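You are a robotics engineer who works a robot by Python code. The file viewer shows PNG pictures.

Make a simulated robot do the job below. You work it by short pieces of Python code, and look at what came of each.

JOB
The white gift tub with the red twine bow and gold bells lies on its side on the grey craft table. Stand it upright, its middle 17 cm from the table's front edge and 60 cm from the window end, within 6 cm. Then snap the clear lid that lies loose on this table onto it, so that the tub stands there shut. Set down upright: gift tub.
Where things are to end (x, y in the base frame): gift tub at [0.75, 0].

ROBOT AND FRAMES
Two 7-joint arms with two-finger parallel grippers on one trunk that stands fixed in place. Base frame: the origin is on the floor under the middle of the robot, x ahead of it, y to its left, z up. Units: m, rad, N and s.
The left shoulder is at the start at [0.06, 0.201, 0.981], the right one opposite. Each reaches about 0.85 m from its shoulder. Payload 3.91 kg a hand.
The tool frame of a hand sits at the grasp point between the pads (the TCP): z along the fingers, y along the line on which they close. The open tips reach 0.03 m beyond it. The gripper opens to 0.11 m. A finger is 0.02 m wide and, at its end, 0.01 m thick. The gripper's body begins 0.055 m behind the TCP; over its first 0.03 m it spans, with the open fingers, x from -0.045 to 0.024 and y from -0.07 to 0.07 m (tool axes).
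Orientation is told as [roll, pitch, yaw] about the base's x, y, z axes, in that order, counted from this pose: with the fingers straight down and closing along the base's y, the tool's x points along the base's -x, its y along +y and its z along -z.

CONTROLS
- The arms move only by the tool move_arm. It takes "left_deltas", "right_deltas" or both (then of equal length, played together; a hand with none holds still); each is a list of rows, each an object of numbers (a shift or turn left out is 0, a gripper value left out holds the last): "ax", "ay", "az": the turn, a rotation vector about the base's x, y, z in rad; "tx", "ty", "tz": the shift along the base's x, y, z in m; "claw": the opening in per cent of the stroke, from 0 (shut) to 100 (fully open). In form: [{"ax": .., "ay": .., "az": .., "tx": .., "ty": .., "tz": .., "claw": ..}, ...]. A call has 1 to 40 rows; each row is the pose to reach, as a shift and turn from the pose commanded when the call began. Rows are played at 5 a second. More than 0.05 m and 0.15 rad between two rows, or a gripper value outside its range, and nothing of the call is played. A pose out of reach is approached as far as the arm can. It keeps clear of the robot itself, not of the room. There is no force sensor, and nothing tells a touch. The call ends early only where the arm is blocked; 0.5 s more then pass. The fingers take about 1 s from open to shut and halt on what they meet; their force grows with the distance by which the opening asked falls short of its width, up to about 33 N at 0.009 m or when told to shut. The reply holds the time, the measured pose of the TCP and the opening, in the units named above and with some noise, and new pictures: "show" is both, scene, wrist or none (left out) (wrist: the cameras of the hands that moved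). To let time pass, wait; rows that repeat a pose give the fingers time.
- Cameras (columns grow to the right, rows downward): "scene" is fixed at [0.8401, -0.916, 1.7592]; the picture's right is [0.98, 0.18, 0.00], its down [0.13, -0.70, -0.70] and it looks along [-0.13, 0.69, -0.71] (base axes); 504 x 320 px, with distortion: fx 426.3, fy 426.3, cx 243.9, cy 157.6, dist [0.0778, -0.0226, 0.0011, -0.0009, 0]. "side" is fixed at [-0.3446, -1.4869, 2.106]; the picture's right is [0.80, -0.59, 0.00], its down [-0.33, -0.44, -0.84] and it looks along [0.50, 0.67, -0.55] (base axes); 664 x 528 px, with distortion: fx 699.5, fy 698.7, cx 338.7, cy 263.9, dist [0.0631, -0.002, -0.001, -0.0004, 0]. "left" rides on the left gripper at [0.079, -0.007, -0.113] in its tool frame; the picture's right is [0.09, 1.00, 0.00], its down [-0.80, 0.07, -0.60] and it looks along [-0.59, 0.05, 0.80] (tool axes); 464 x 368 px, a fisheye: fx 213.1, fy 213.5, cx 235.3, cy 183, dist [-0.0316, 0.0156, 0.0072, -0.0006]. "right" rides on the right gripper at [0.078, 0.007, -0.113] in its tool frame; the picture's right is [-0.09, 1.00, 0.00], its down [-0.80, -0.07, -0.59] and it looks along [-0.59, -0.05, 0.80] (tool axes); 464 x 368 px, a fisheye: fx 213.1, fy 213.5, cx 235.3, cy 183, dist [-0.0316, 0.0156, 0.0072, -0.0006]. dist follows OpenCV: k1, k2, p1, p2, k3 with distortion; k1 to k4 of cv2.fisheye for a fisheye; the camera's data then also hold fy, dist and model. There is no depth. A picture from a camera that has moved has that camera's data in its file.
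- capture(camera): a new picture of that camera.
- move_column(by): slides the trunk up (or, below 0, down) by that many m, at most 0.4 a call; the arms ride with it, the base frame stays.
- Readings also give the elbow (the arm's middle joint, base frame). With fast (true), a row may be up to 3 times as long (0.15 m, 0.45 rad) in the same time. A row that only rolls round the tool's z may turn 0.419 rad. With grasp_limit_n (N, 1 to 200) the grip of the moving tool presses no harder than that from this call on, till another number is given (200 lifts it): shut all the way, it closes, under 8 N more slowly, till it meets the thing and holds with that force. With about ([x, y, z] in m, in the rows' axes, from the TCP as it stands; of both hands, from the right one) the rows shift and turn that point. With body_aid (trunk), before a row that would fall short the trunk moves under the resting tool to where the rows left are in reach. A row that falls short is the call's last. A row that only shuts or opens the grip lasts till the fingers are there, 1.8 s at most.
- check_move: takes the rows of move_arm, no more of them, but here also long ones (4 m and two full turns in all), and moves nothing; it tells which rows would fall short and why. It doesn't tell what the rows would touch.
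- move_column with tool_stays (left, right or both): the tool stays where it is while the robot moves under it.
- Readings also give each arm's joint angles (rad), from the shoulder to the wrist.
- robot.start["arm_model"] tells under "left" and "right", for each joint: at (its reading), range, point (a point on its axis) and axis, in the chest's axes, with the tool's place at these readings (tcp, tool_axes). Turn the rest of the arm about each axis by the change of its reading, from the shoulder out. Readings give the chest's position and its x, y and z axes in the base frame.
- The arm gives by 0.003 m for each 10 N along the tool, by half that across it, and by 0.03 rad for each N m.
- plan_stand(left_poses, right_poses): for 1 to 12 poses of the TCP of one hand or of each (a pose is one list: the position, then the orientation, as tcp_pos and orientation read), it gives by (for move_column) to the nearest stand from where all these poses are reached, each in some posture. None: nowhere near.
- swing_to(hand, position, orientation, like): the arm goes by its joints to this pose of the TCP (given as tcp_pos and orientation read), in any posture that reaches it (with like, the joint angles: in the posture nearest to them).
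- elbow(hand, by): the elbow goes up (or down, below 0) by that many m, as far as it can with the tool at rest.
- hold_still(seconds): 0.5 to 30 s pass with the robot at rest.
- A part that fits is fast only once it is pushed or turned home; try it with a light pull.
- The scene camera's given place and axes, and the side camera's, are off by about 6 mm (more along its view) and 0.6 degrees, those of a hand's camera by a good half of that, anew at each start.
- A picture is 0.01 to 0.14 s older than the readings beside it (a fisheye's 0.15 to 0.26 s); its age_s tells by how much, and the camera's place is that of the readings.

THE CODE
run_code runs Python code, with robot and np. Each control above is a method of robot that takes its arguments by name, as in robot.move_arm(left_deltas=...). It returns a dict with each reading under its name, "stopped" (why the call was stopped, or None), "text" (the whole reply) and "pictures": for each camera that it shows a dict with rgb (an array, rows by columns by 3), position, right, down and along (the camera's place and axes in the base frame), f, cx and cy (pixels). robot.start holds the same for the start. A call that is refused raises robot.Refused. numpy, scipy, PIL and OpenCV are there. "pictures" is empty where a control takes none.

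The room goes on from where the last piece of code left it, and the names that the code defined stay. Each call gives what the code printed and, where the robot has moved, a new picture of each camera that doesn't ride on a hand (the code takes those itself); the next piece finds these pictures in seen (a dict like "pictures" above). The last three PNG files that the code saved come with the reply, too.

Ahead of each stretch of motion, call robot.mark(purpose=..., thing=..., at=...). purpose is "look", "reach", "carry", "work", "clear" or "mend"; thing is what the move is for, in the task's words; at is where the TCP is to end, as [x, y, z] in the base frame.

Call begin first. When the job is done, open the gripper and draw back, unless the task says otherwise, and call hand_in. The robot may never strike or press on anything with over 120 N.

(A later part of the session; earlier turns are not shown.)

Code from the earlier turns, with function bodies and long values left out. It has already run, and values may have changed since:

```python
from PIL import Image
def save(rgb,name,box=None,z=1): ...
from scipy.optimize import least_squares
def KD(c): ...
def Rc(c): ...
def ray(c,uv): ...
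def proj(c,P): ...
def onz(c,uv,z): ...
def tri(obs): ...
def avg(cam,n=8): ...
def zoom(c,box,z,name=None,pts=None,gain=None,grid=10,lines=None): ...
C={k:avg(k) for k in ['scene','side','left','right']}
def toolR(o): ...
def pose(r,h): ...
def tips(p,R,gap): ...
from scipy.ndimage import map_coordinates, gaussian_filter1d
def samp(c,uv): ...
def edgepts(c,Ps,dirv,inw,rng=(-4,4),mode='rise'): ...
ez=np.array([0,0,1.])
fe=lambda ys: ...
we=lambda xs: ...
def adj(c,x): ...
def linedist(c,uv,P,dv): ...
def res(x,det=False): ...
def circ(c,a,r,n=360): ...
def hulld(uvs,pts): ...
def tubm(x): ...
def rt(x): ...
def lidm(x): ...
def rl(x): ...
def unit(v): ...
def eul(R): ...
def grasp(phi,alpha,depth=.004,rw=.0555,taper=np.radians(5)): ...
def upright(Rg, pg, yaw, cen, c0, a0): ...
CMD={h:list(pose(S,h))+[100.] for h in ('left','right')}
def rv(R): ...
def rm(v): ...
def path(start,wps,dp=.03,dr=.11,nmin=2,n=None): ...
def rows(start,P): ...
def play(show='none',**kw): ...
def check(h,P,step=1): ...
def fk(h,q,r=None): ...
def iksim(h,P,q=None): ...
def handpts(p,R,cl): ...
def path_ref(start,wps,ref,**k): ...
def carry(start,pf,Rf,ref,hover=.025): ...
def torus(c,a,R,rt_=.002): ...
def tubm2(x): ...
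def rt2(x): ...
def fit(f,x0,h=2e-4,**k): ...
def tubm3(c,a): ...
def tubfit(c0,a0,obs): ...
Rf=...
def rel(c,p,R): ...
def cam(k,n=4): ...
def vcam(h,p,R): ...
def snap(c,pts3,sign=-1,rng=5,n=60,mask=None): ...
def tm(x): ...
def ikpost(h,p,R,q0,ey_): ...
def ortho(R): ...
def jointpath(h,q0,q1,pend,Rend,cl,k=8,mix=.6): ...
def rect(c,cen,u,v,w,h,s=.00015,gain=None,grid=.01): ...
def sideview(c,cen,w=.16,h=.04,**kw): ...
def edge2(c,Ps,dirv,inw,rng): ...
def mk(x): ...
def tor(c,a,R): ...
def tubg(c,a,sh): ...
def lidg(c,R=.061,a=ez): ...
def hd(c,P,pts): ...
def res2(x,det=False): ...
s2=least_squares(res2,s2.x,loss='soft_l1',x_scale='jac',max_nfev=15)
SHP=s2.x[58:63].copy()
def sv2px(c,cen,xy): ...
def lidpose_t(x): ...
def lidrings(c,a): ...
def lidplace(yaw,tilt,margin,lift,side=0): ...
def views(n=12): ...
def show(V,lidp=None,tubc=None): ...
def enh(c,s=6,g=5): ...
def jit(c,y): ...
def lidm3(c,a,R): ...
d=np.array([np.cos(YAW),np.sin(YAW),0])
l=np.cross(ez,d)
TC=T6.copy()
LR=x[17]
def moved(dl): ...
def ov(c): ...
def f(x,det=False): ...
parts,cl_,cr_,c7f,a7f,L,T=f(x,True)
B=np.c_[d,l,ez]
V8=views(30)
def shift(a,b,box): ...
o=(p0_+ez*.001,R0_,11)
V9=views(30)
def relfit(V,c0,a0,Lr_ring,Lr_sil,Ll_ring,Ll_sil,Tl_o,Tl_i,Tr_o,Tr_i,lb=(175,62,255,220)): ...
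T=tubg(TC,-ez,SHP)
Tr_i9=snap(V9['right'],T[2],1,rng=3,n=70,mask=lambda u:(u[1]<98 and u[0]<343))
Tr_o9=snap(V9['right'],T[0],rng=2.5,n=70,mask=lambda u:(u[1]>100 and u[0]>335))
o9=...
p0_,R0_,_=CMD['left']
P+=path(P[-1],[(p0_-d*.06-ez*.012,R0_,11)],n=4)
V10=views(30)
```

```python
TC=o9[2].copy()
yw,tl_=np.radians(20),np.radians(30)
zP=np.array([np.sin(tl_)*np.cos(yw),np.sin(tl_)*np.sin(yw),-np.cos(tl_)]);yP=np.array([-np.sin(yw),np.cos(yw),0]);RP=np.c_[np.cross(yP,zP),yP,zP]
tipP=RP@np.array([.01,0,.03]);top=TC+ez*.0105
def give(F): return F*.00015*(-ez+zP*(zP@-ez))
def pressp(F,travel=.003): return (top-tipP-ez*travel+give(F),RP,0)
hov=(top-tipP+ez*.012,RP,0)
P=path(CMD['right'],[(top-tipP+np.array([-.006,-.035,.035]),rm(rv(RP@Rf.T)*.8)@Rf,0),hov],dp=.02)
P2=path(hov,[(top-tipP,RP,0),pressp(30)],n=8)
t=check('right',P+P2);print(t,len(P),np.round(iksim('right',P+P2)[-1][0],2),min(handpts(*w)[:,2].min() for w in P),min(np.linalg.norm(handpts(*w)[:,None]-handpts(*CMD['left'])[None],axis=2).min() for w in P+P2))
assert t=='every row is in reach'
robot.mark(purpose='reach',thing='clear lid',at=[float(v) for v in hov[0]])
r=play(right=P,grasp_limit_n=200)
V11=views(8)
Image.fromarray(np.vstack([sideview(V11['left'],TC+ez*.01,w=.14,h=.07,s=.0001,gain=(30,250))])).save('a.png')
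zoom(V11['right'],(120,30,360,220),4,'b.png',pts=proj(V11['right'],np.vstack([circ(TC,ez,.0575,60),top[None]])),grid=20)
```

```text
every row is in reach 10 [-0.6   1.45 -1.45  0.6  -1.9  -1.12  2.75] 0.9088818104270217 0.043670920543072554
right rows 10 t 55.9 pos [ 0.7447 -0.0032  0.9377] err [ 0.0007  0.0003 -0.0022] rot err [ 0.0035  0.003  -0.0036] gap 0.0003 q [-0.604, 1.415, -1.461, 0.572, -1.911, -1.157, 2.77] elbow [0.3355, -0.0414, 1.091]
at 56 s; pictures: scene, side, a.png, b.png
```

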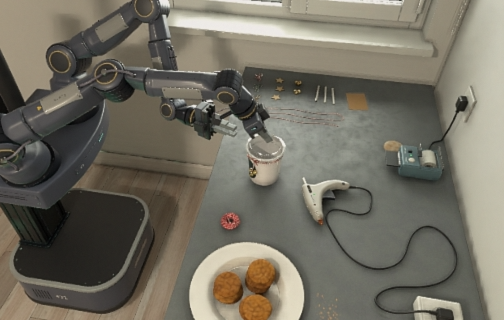

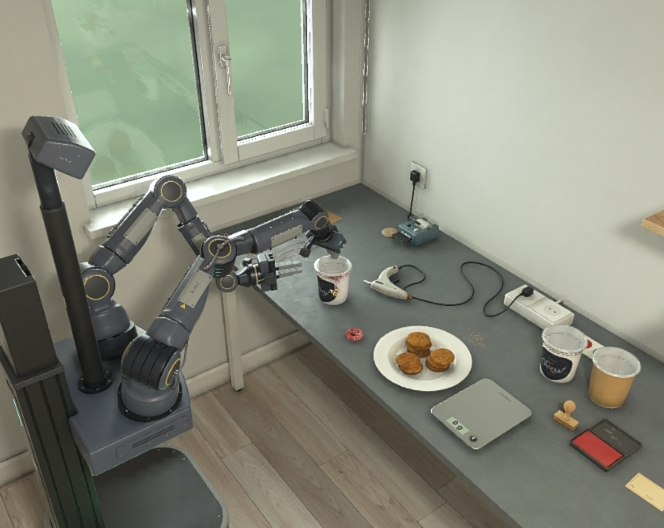

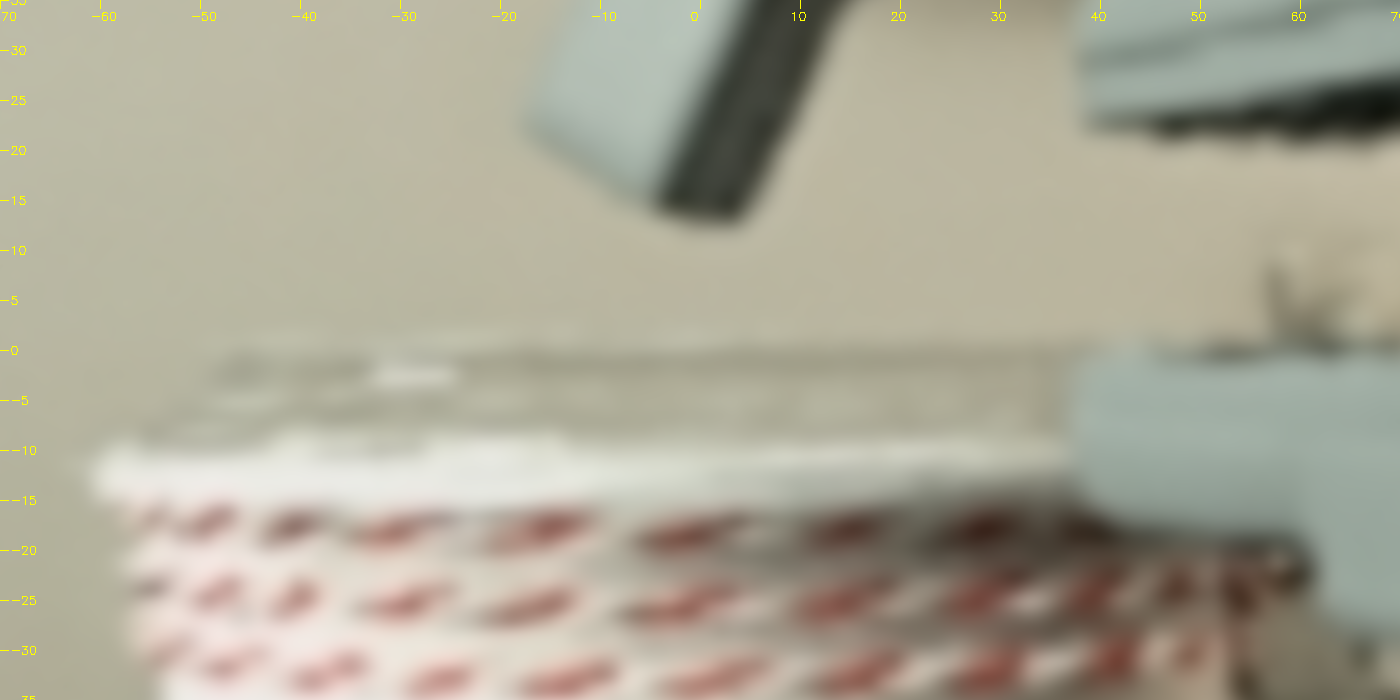

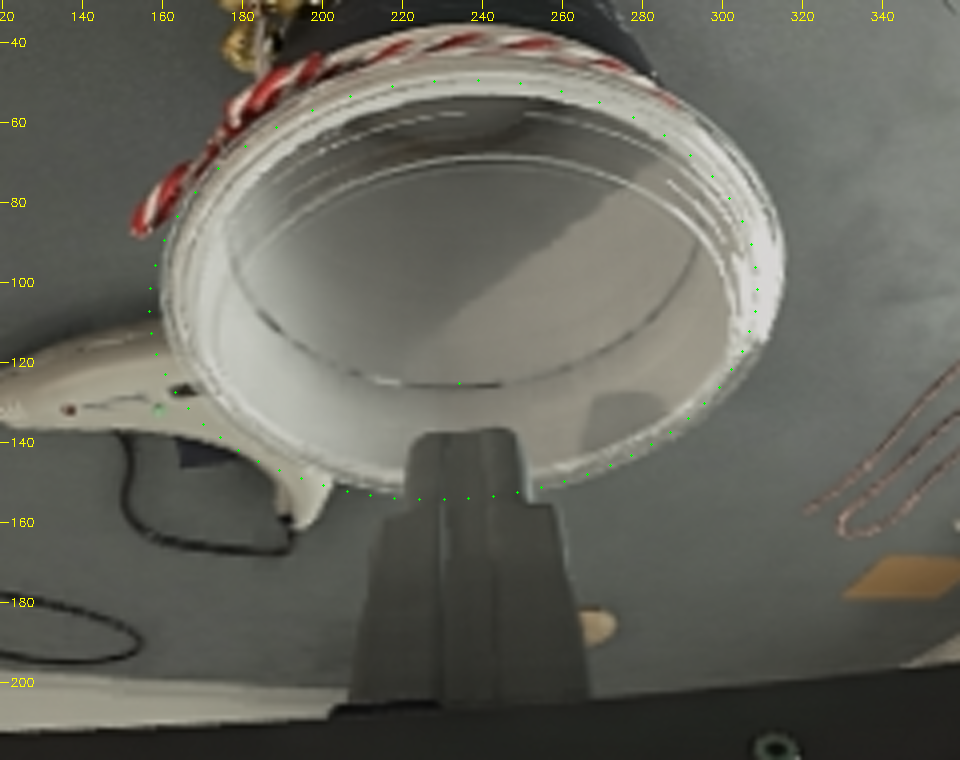

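```python
V11=views(24)
robot.mark(purpose='work',thing='clear lid',at=[float(v) for v in pressp(30)[0]])
r=play(right=P2+[P2[-1]]*2)
V12=views(24)
def cmp(Vs,name='a.png'):
    ims=[]
    for V_ in Vs:
        c_=dict(V11['left']);c_['rgb']=V_['left']['rgb'];ims.append(sideview(c_,TC,w=.14,h=.04,s=.0001,gain=(130,235)))
    Image.fromarray(np.vstack(ims)).save(name)
cmp([V11,V12])
print('tub shift',shift(V11['left'],V12['left'],(170,66,214,140)))
zoom(V12['right'],(120,30,360,220),4,'b.png',grid=20)
```

```text
right rows 10 t 58.0 pos [ 0.7457 -0.002   0.9245] err [-0.0002  0.0009  0.0075] rot err [ 0.0054 -0.0048 -0.0021] gap 0.0003 q [-0.607, 1.436, -1.452, 0.597, -1.899, -1.122, 2.752] elbow [0.3366, -0.0371, 1.0871]
tub shift [ 0.1042 -1.1836]
at 58 s; pictures: scene, side, a.png, b.png
```

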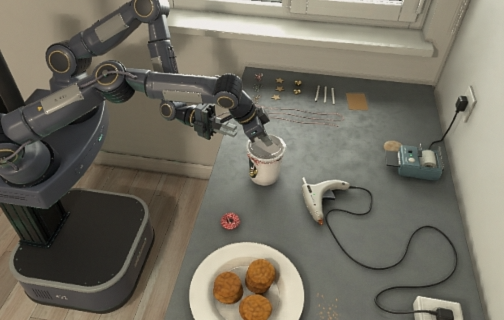

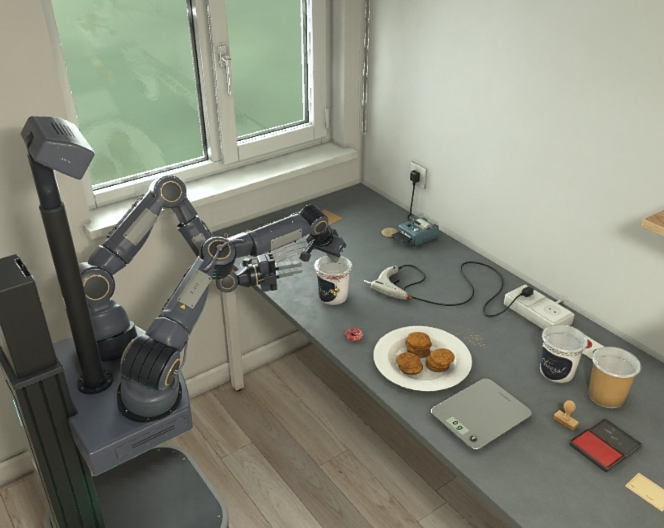

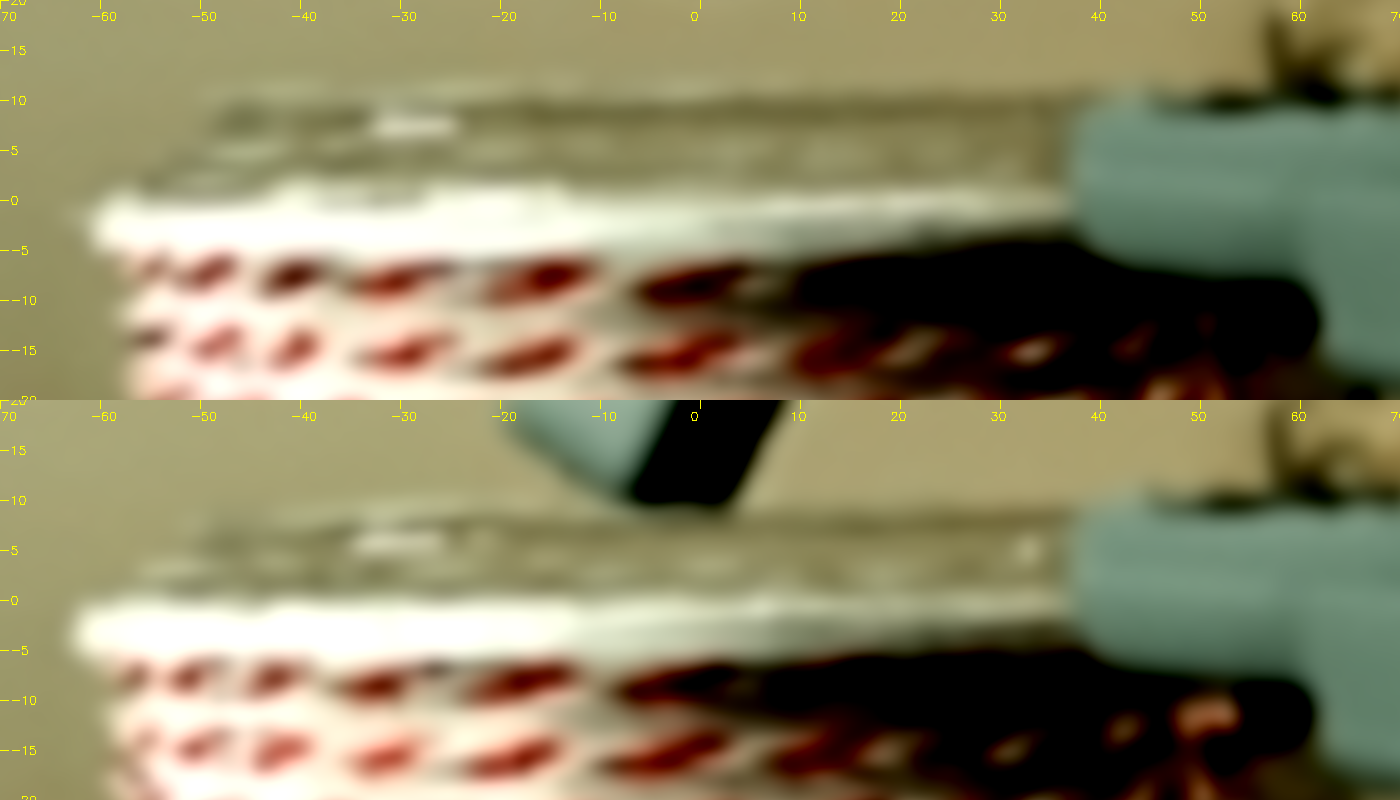

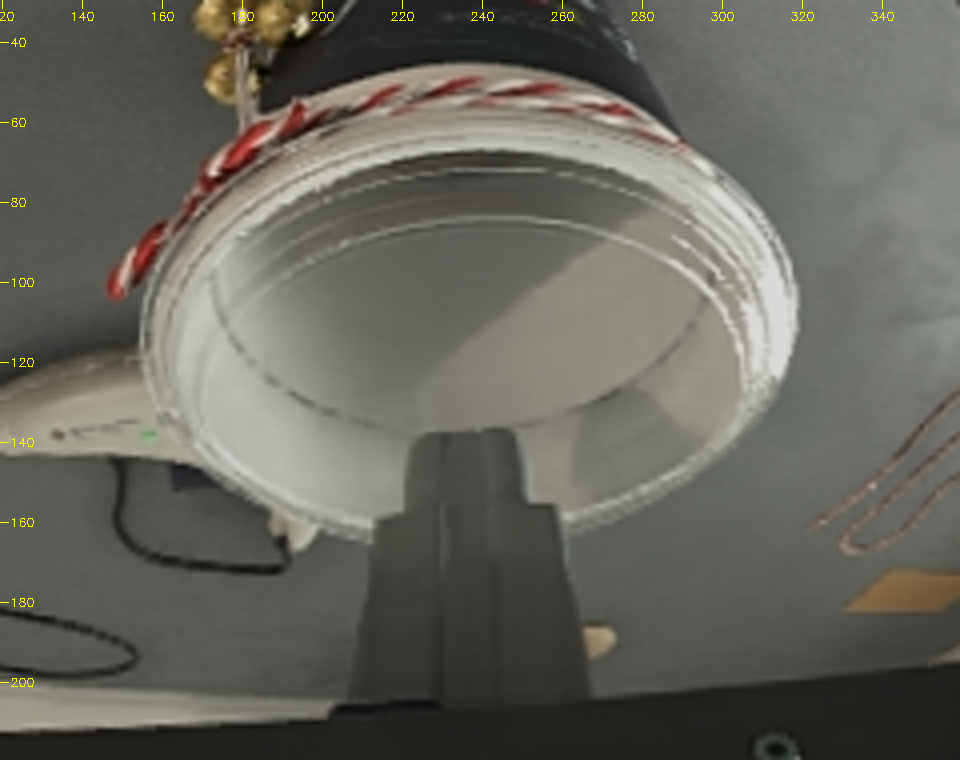

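```python
def prof(V_,x0,x1):
    c_=dict(V11['left']);c_['rgb']=V_['left']['rgb'];u=unit(np.cross(TC-c_['position'],ez))
    zs=np.arange(-.02,.016,.0001);xs=np.arange(x0,x1,.0005)
    P=TC+xs[None,:,None]*u+zs[:,None,None]*ez;return zs,samp(c_,proj(c_,P.reshape(-1,3))).reshape(len(zs),len(xs),3).mean(1)
def heights(V_):
    out=[]
    for x0,x1 in((-.02,-.01),(.008,.03)):
        zs,p=prof(V_,x0,x1);g=gaussian_filter1d(np.gradient(p.mean(1)),4);m=(zs>.004)&(zs<.014);ztop=zs[m][g[m].argmax()]
        zs,p=prof(V_,-.05,0);red=gaussian_filter1d(p[:,0]-p[:,1],5);m=(zs>-.019)&(zs<-.012);zt_=zs[m][red[m].argmax()]
        out.append(round((ztop-zt_)*1000,1))
    return out
print('lid top over twine, mm: loose',heights(V10),heights(V11),'28N',heights(V12))
w=pressp(45,.0028);w=(w[0]-np.array([.001,.0005,0]),w[1],0)
r=play(right=path(CMD['right'],[w],n=3)+[w]*2)
V13=views(24);print('45N',heights(V13));cmp([V11,V12,V13])
```

```text
lid top over twine, mm: loose [np.float64(25.2), np.float64(26.0)] [np.float64(25.3), np.float64(25.8)] 28N [np.float64(23.8), np.float64(24.6)]
right rows 5 t 59.1 pos [ 0.7458 -0.0021  0.9242] err [0.     0.0009 0.0109] rot err [ 0.0048 -0.0083 -0.0021] gap 0.0003 q [-0.609, 1.436, -1.449, 0.606, -1.895, -1.114, 2.744] elbow [0.334, -0.0378, 1.0883]
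45N [np.float64(23.6), np.float64(24.5)]
at 59 s; pictures: scene, side, a.png
```

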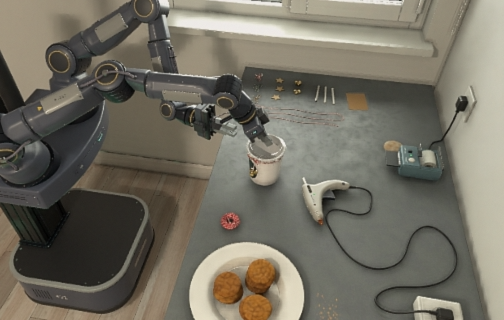

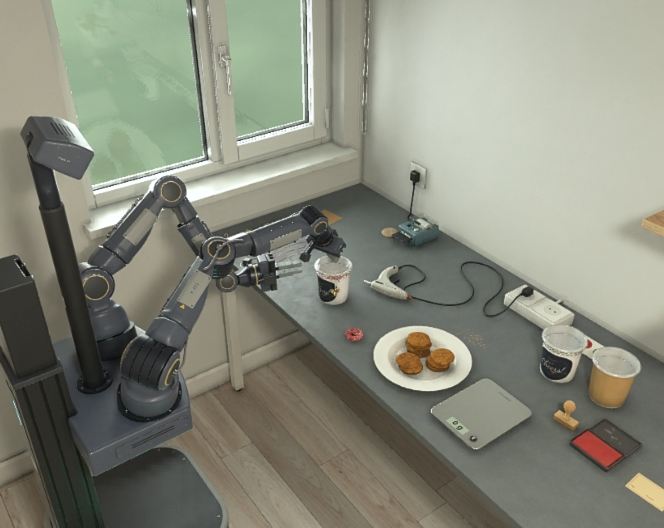

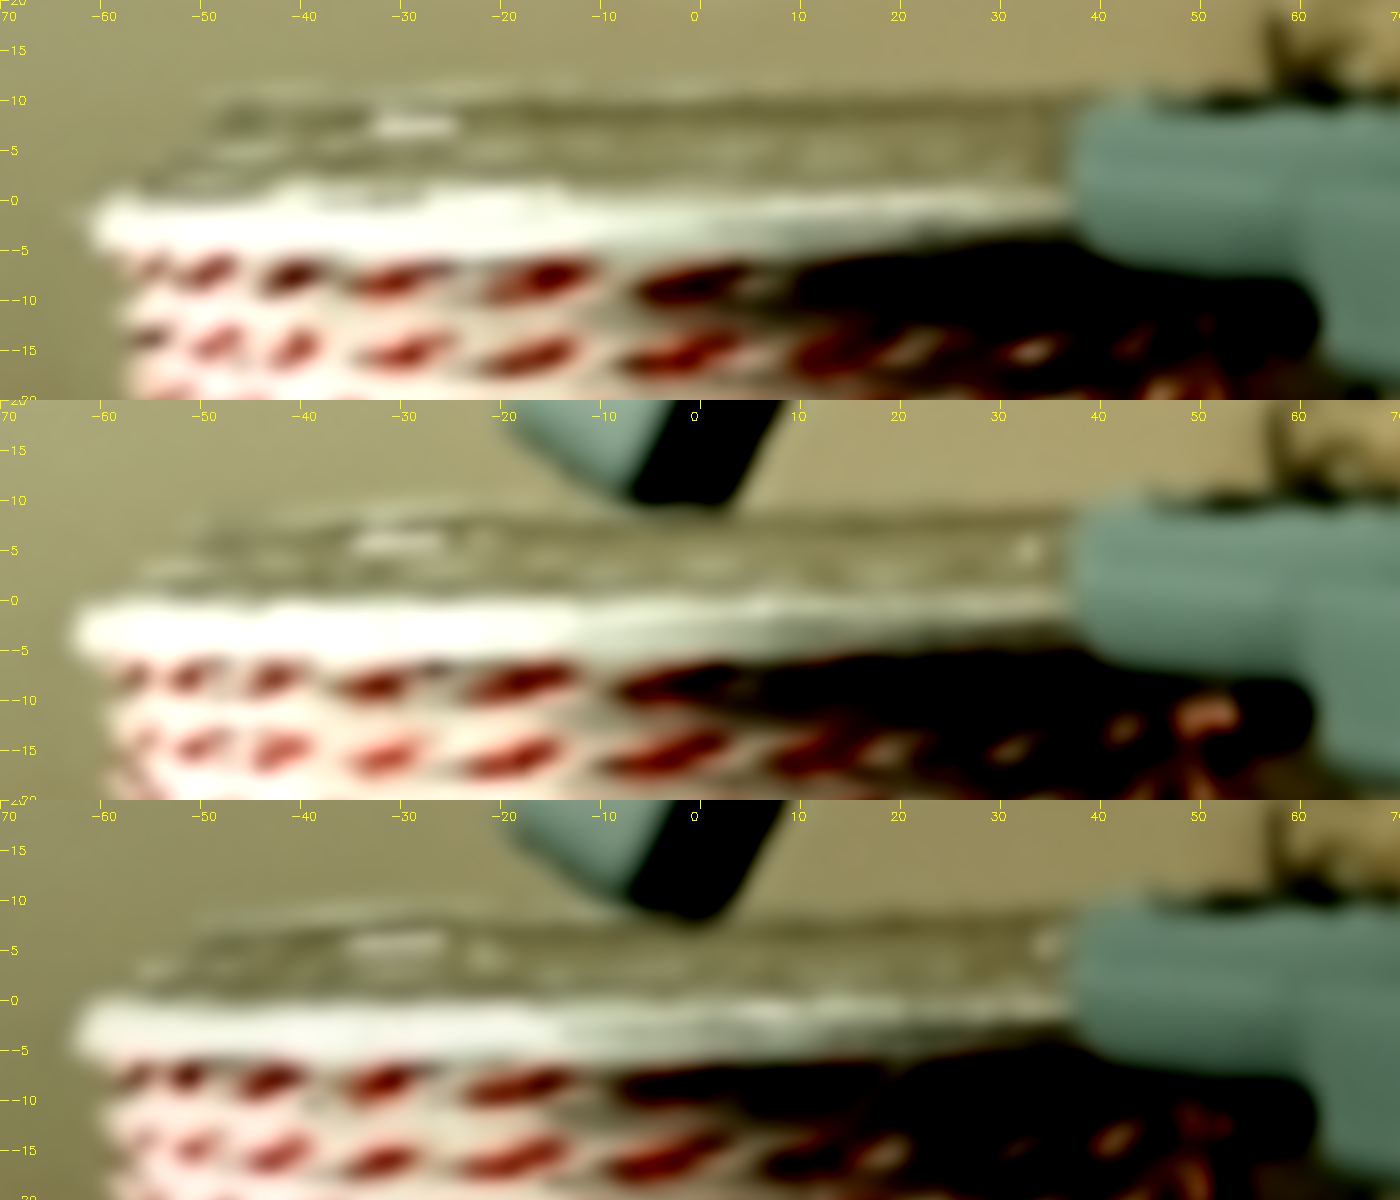

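```python
up=(top-tipP+np.array([-.002,-.002,.022]),RP,0)
robot.mark(purpose='clear',thing='clear lid',at=[float(v) for v in up[0]])
r=play(right=path(CMD['right'],[(top-tipP+np.array([.0005,0,0]),RP,0),up],n=6))
V14=views(24);print('released',heights(V14));cmp([V11,V13,V14])
Image.fromarray(np.hstack([zoom(V11['right'],(140,20,330,165),4,grid=20),zoom(V14['right'],(140,20,330,165),4,grid=20)])).save('b.png')
```

```text
right rows 6 t 60.8 pos [ 0.7422 -0.0056  0.951 ] err [ 0.0002 -0.0001  0.0011] rot err [ 0.0031  0.0017 -0.0021] gap 0.0003 q [-0.613, 1.396, -1.466, 0.579, -1.916, -1.175, 2.766] elbow [0.3327, -0.0424, 1.0979]
released [np.float64(23.7), np.float64(24.4)]
at 61 s; pictures: scene, side, a.png, b.png
```

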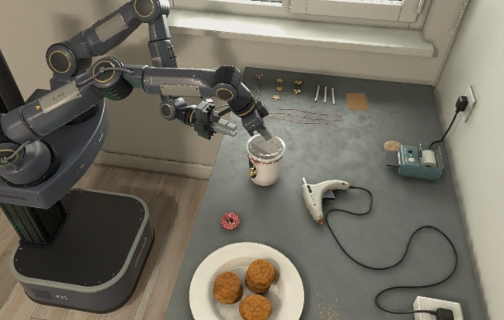

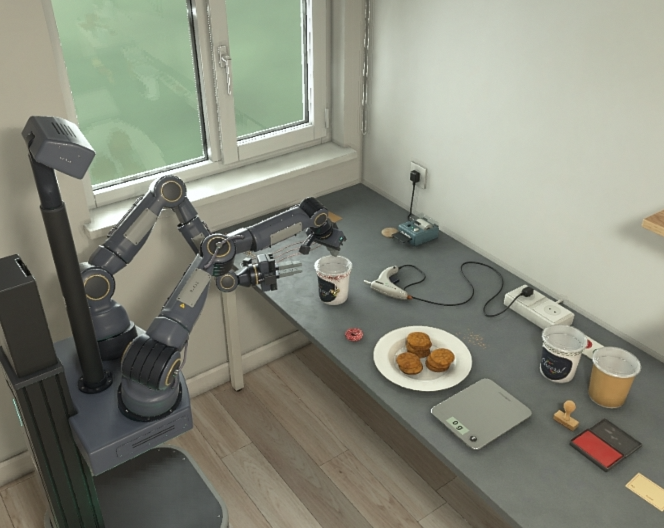

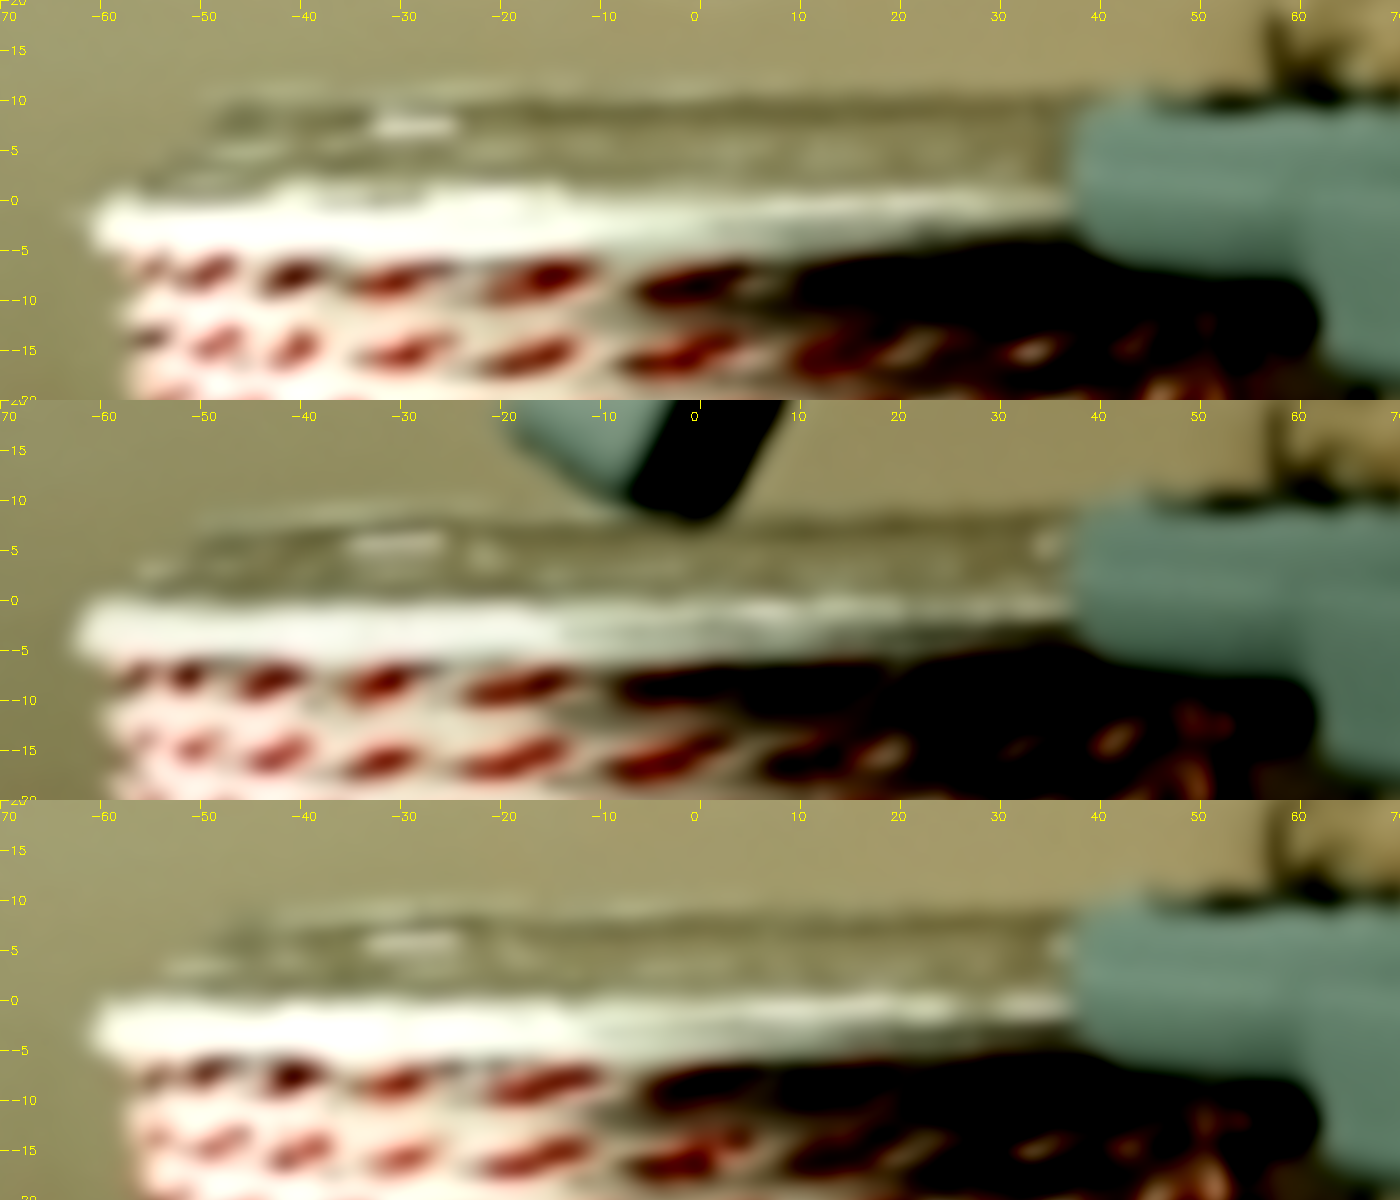

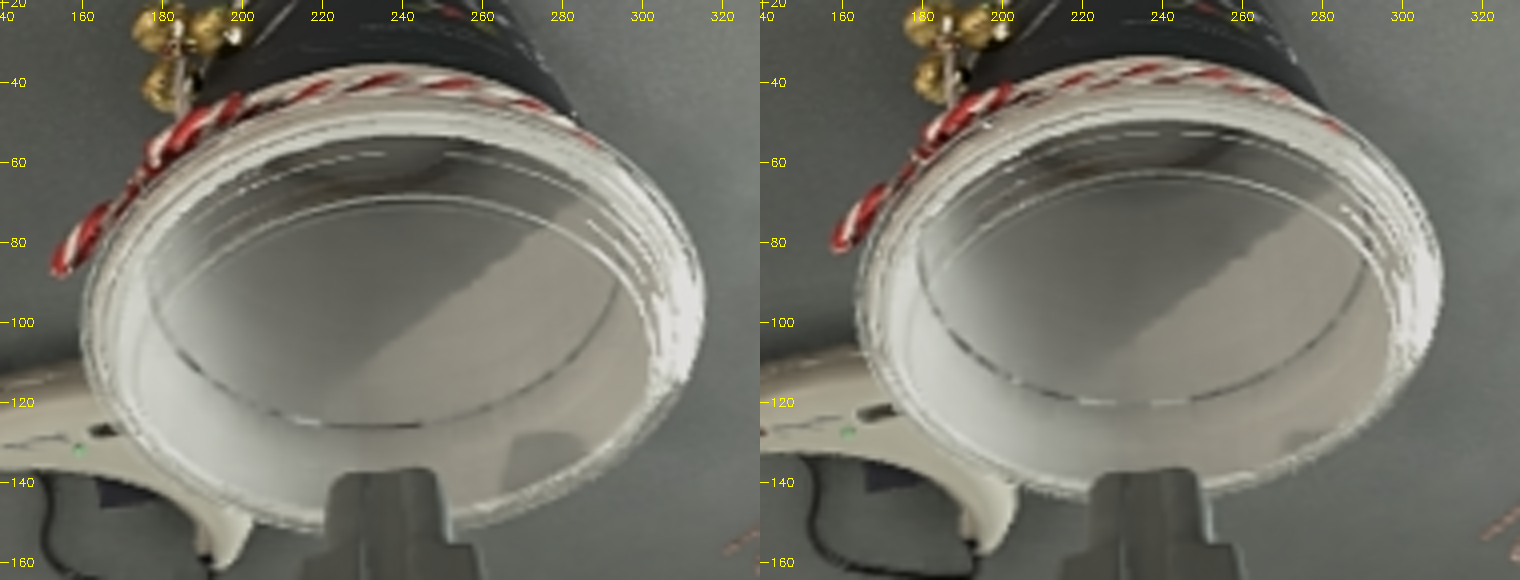

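```python
p0_,R0_,_=CMD['left'];tipL=R0_@np.array([0,-.0062,.03])
wT=(TC-d*.0585-ez*.0072-tipL,R0_,11)
P=path(CMD['left'],[(wT[0]-d*.015,R0_,11),wT],n=7)
t=check('left',P+[(wT[0]+ez*.008,R0_,11)]);print(t,wT[0]-p0_);assert t=='every row is in reach'
robot.mark(purpose='reach',thing='clear lid',at=[float(v) for v in wT[0]])
r=play(left=P+[wT])
V15=views(24)
print('tub in right cam',shift(V14['right'],V15['right'],(150,20,270,110)))
zoom(V15['right'],(250,15,370,125),9,'a.png')
Image.fromarray(np.hstack([zoom(V15['left'],(205,60,275,205),7),zoom(enh(V15['left'],2.5,6),(205,60,275,205),7)])).save('b.png')
```

```text
every row is in reach [ 0.0425 -0.0159 -0.0131]
left rows 8 t 62.4 pos [0.6659 0.0292 0.8852] err [-0.0008  0.0003  0.0006] rot err [-0.0059 -0.0016 -0.0032] gap 0.0124 q [-0.016, 1.086, 0.18, 1.679, -0.255, -1.073, -1.96] elbow [0.3582, 0.25, 1.1323]
tub in right cam [-0.379   0.0435]
at 62 s; pictures: scene, side, a.png, b.png
```

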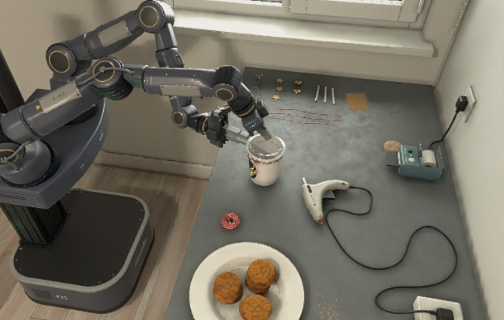

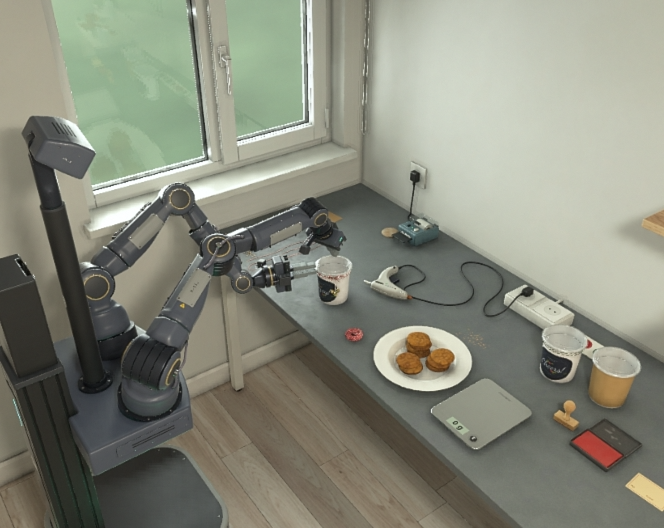

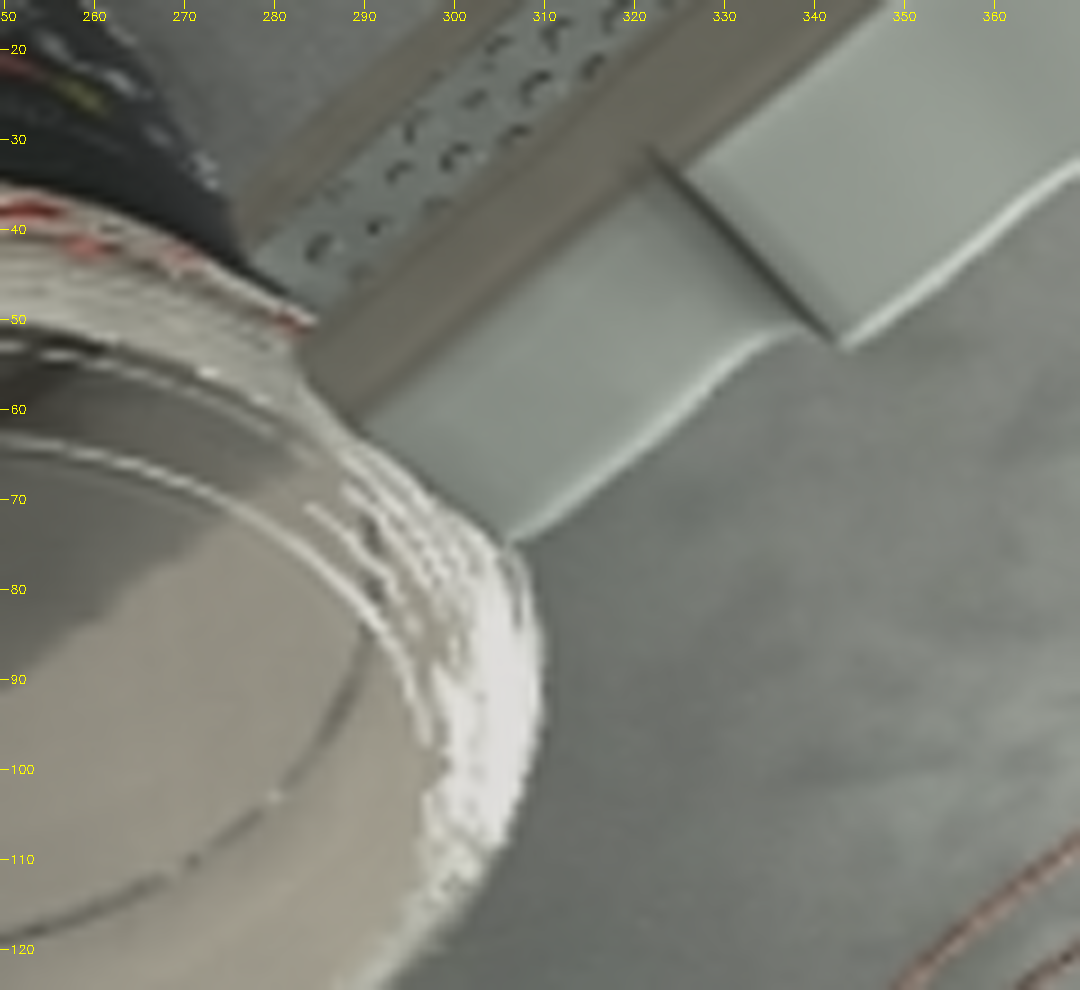

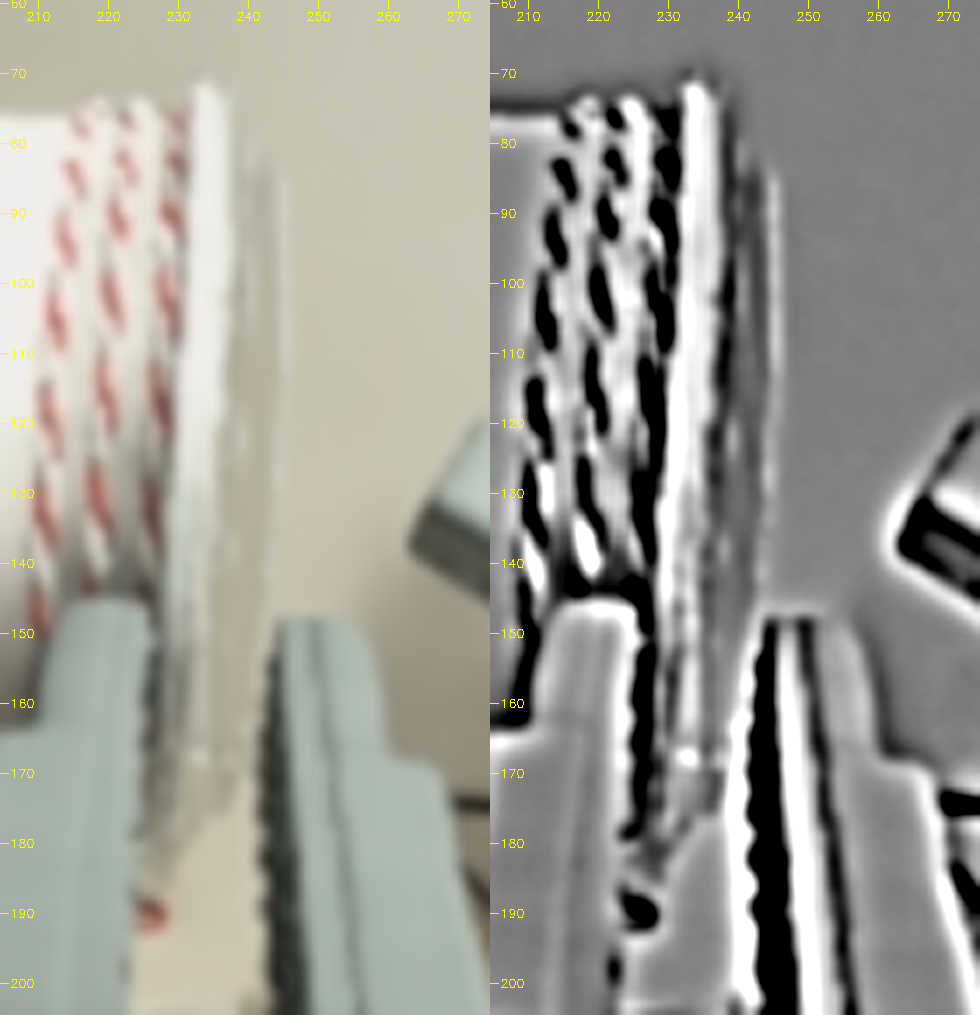

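```python
w=(wT[0]+ez*.006,wT[1],11)
robot.mark(purpose='work',thing='clear lid',at=[float(v) for v in w[0]])
r=play(left=path(CMD['left'],[w],n=4)+[w])
V16=views(24)
print('right cam: tub twine',shift(V15['right'],V16['right'],(155,20,250,50)),'lid',shift(V15['right'],V16['right'],(200,55,290,75)),'table',shift(V15['right'],V16['right'],(320,140,380,185)))
print('left cam: twine',shift(V15['left'],V16['left'],(208,72,230,135)),'lid top',shift(V15['left'],V16['left'],(228,78,252,122)))
Image.fromarray(np.hstack([zoom(V_['right'],(150,15,330,150),5,grid=20) for V_ in(V15,V16)])).save('a.png')
Image.fromarray(np.hstack([zoom(V_,(200,60,265,205),7) for V_ in(V15['left'],V16['left'],enh(V15['left'],2.5,6),enh(V16['left'],2.5,6))])).save('b.png')
```

```text
left rows 5 t 63.5 pos [0.6645 0.0293 0.8908] err [-0.0022  0.0004  0.0002] rot err [-0.0027  0.0015 -0.0042] gap 0.0124 q [-0.021, 1.07, 0.182, 1.688, -0.246, -1.065, -1.962] elbow [0.3568, 0.2514, 1.1359]
right cam: tub twine [-2.0774  1.5581] lid [-2.2706  2.2968] table [-0.0479 -0.0313]
Traceback (most recent call last):
  File "code49", line 7, in <module>
    print('left cam: twine',shift(V15['left'],V16['left'],(208,72,230,135)),'lid top',shift(V15['left'],V16['left'],(228,78,252,122)))
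                            ~~~~~^^^^^^^^^^^^^^^^^^^^^^^^^^^^^^^^^^^^^^^^^^
  File "code40", line 8, in shift
    W=np.eye(2,3,dtype=np.float32);_,W=cv2.findTransformECC(A,Bm,W,cv2.MOTION_TRANSLATION,(3,100,1e-6),None,3);return W[:,2]
                                       ~~~~~~~~~~~~~~~~~~~~^^^^^^^^^^^^^^^^^^^^^^^^^^^^^^^^^^^^^^^^^^^^^^^^^^^
cv2.error: OpenCV(4.12.0) /io/opencv/modules/video/src/ecc.cpp:589: error: (-7:Iterations do not converge) The algorithm stopped before its convergence. The correlation is going to be minimized. Images may be uncorrelated or non-overlapped in function 'findTransformECC'
at 64 s; pictures: scene, side
```

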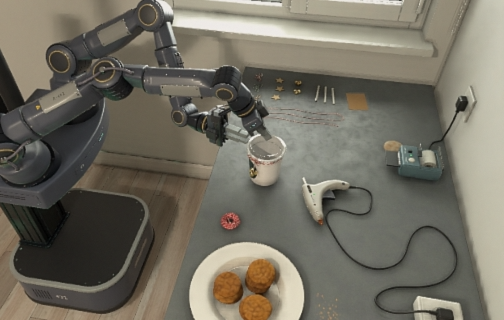

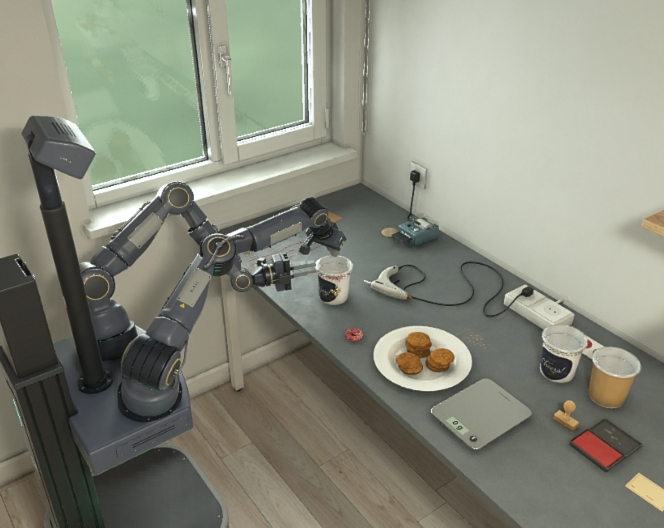

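```python
Image.fromarray(np.hstack([zoom(V_['right'],(150,15,330,150),5,grid=20) for V_ in(V15,V16)])).save('a.png')
Image.fromarray(np.hstack([zoom(V_,(200,60,265,205),7) for V_ in(V15['left'],V16['left'],enh(V15['left'],2.5,6),enh(V16['left'],2.5,6))])).save('b.png')
```

```text
at 64 s; pictures: a.png, b.png
```

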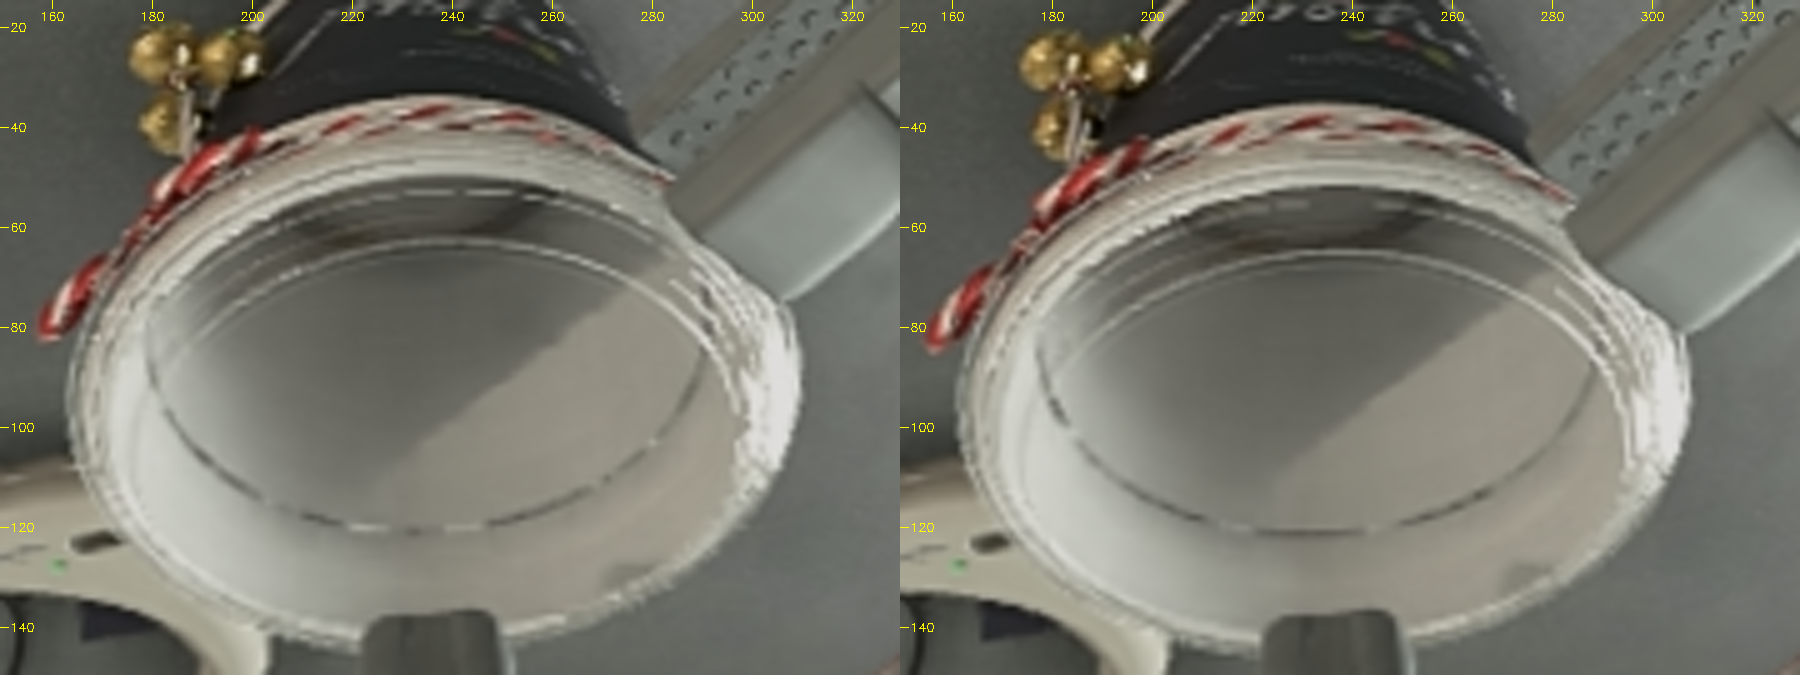

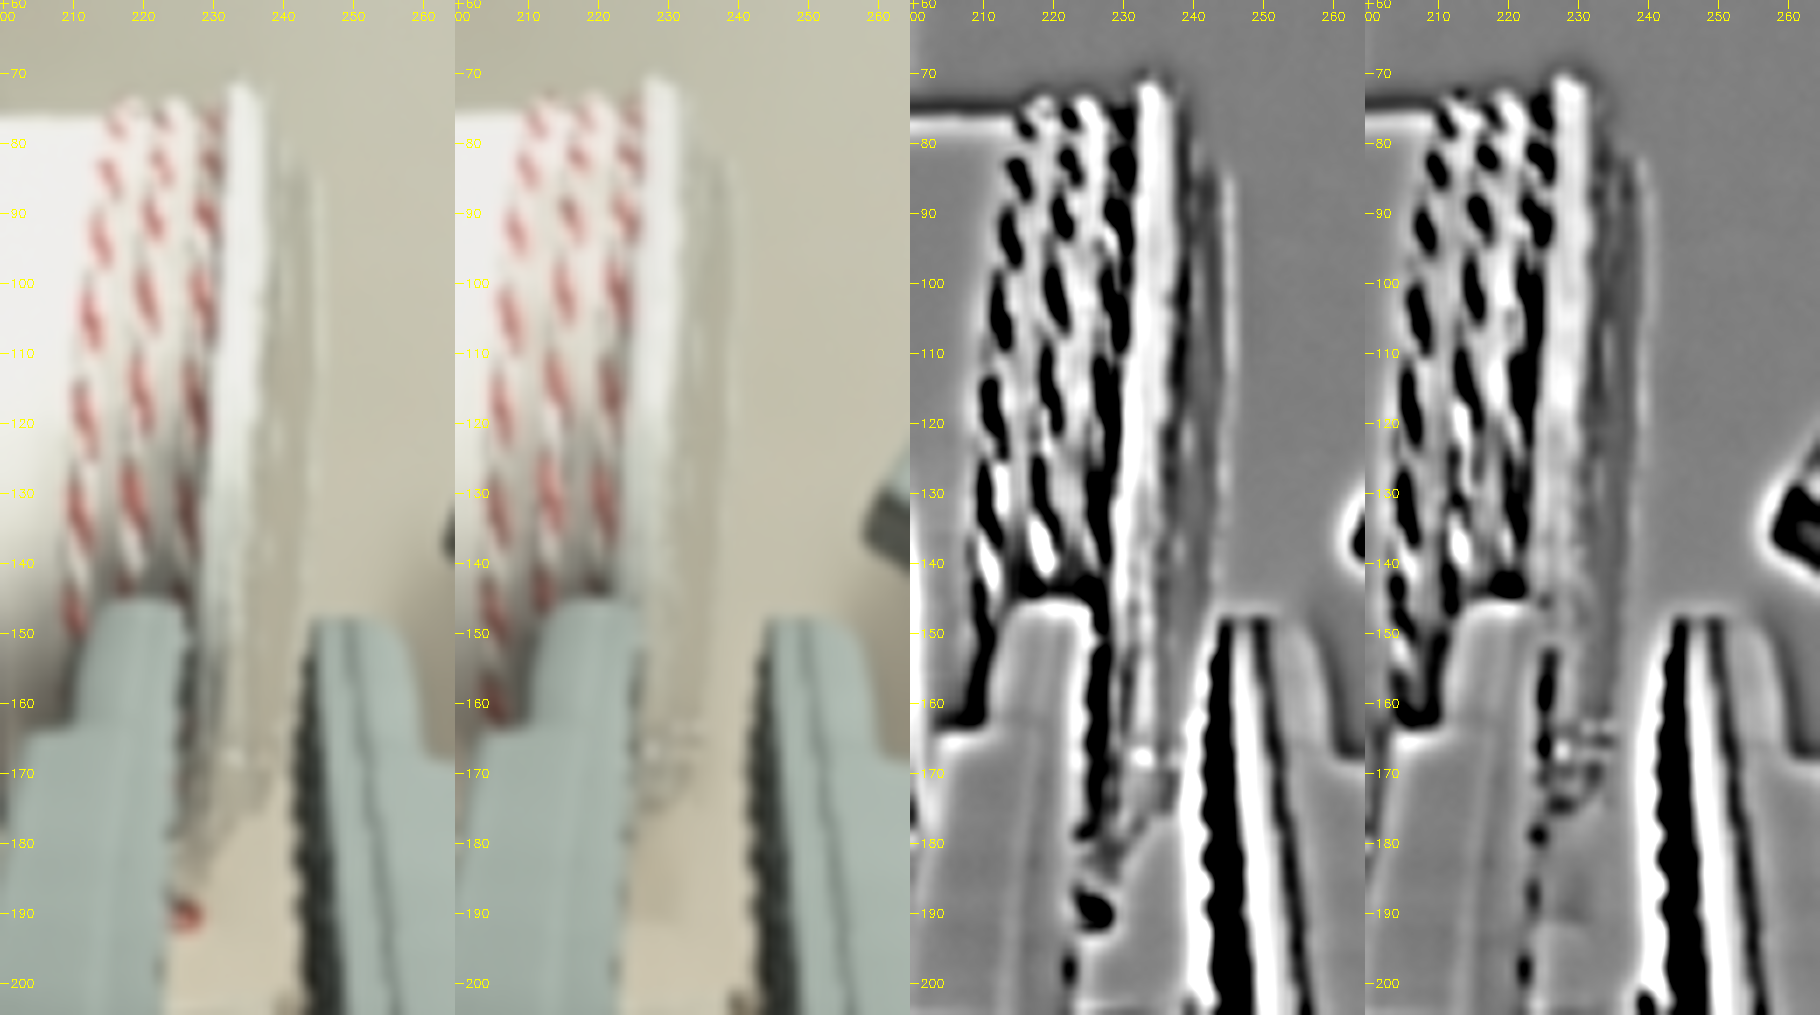

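```python
p0_,R0_,_=CMD['left']
PLf=path(CMD['left'],[(p0_-d*.006,R0_,11)],n=3);PLf+=path(PLf[-1],[(p0_-d*.04+ez*.005,R0_,25),(p0_-d*.14+ez*.03,R0_,100)],n=8)
PRt=path(CMD['right'],[(CMD['right'][0]+np.array([-.025,-.035,.025]),RP,20),(np.array([.645,-.15,1.0]),RP,100)],n=len(PLf))
t=robot.check_move(left_deltas=rows(CMD['left'],PLf),right_deltas=rows(CMD['right'],PRt))['text'];print(t);assert t=='every row is in reach'
robot.mark(purpose='clear',thing='gift tub',at=[float(v) for v in PLf[-1][0]])
r=play(left=PLf,right=PRt)
V17=views(16)
T=tubg(TC,-ez,SHP)
e1=snap(V17['scene'],T[1],rng=3,n=50,mask=lambda u:u[1]>165 and (u[0]>257 or u[1]>179));e2=snap(V17['side'],T[1],rng=3,n=50,mask=lambda u:u[1]>282 and (u[0]>326 or u[1]>301))
s=least_squares(lambda x:np.r_[hd(V17['scene'],tubg(np.r_[x,TC[2]],-ez,SHP)[1],e1),hd(V17['side'],tubg(np.r_[x,TC[2]],-ez,SHP)[1],e2)],TC[:2],loss='soft_l1');print('tub at',s.x,'from front edge',s.x[0]-s2.x[55],'from window end',s2.x[57]-s.x[1])
Image.fromarray(np.hstack([zoom(C['scene'],(180,55,480,320),3,grid=40),zoom(V17['scene'],(180,55,480,320),3,grid=40)])).save('a.png')
Image.fromarray(np.hstack([zoom(V17['left'],(130,30,300,200),5,grid=20),zoom(V17['right'],(240,20,410,190),5,grid=20)])).save('b.png')
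```

```text
every row is in reach
left rows 11 t 66.4 pos [0.5333 0.0768 0.92  ] err [-0.0018  0.     -0.0006] rot err [ 0.0002  0.0036 -0.0032] gap 0.1099 q [0.045, 0.827, 0.169, 2.215, -0.26, -1.339, -1.998] elbow [0.3095, 0.2914, 1.192]
right rows 11 t 66.4 pos [ 0.6435 -0.1498  1.001 ] err [-0.0015  0.0002  0.001 ] rot err [0.0052 0.0036 0.0034] gap 0.1101 q [-0.817, 1.101, -1.517, 1.269, -1.936, -1.157, 2.227] elbow [0.2675, -0.0487, 1.1994]
tub at [ 0.7502 -0.0019] from front edge 0.16974496936464145 from window end 0.5978456946696081
at 66 s; pictures: scene, side, a.png, b.png
```

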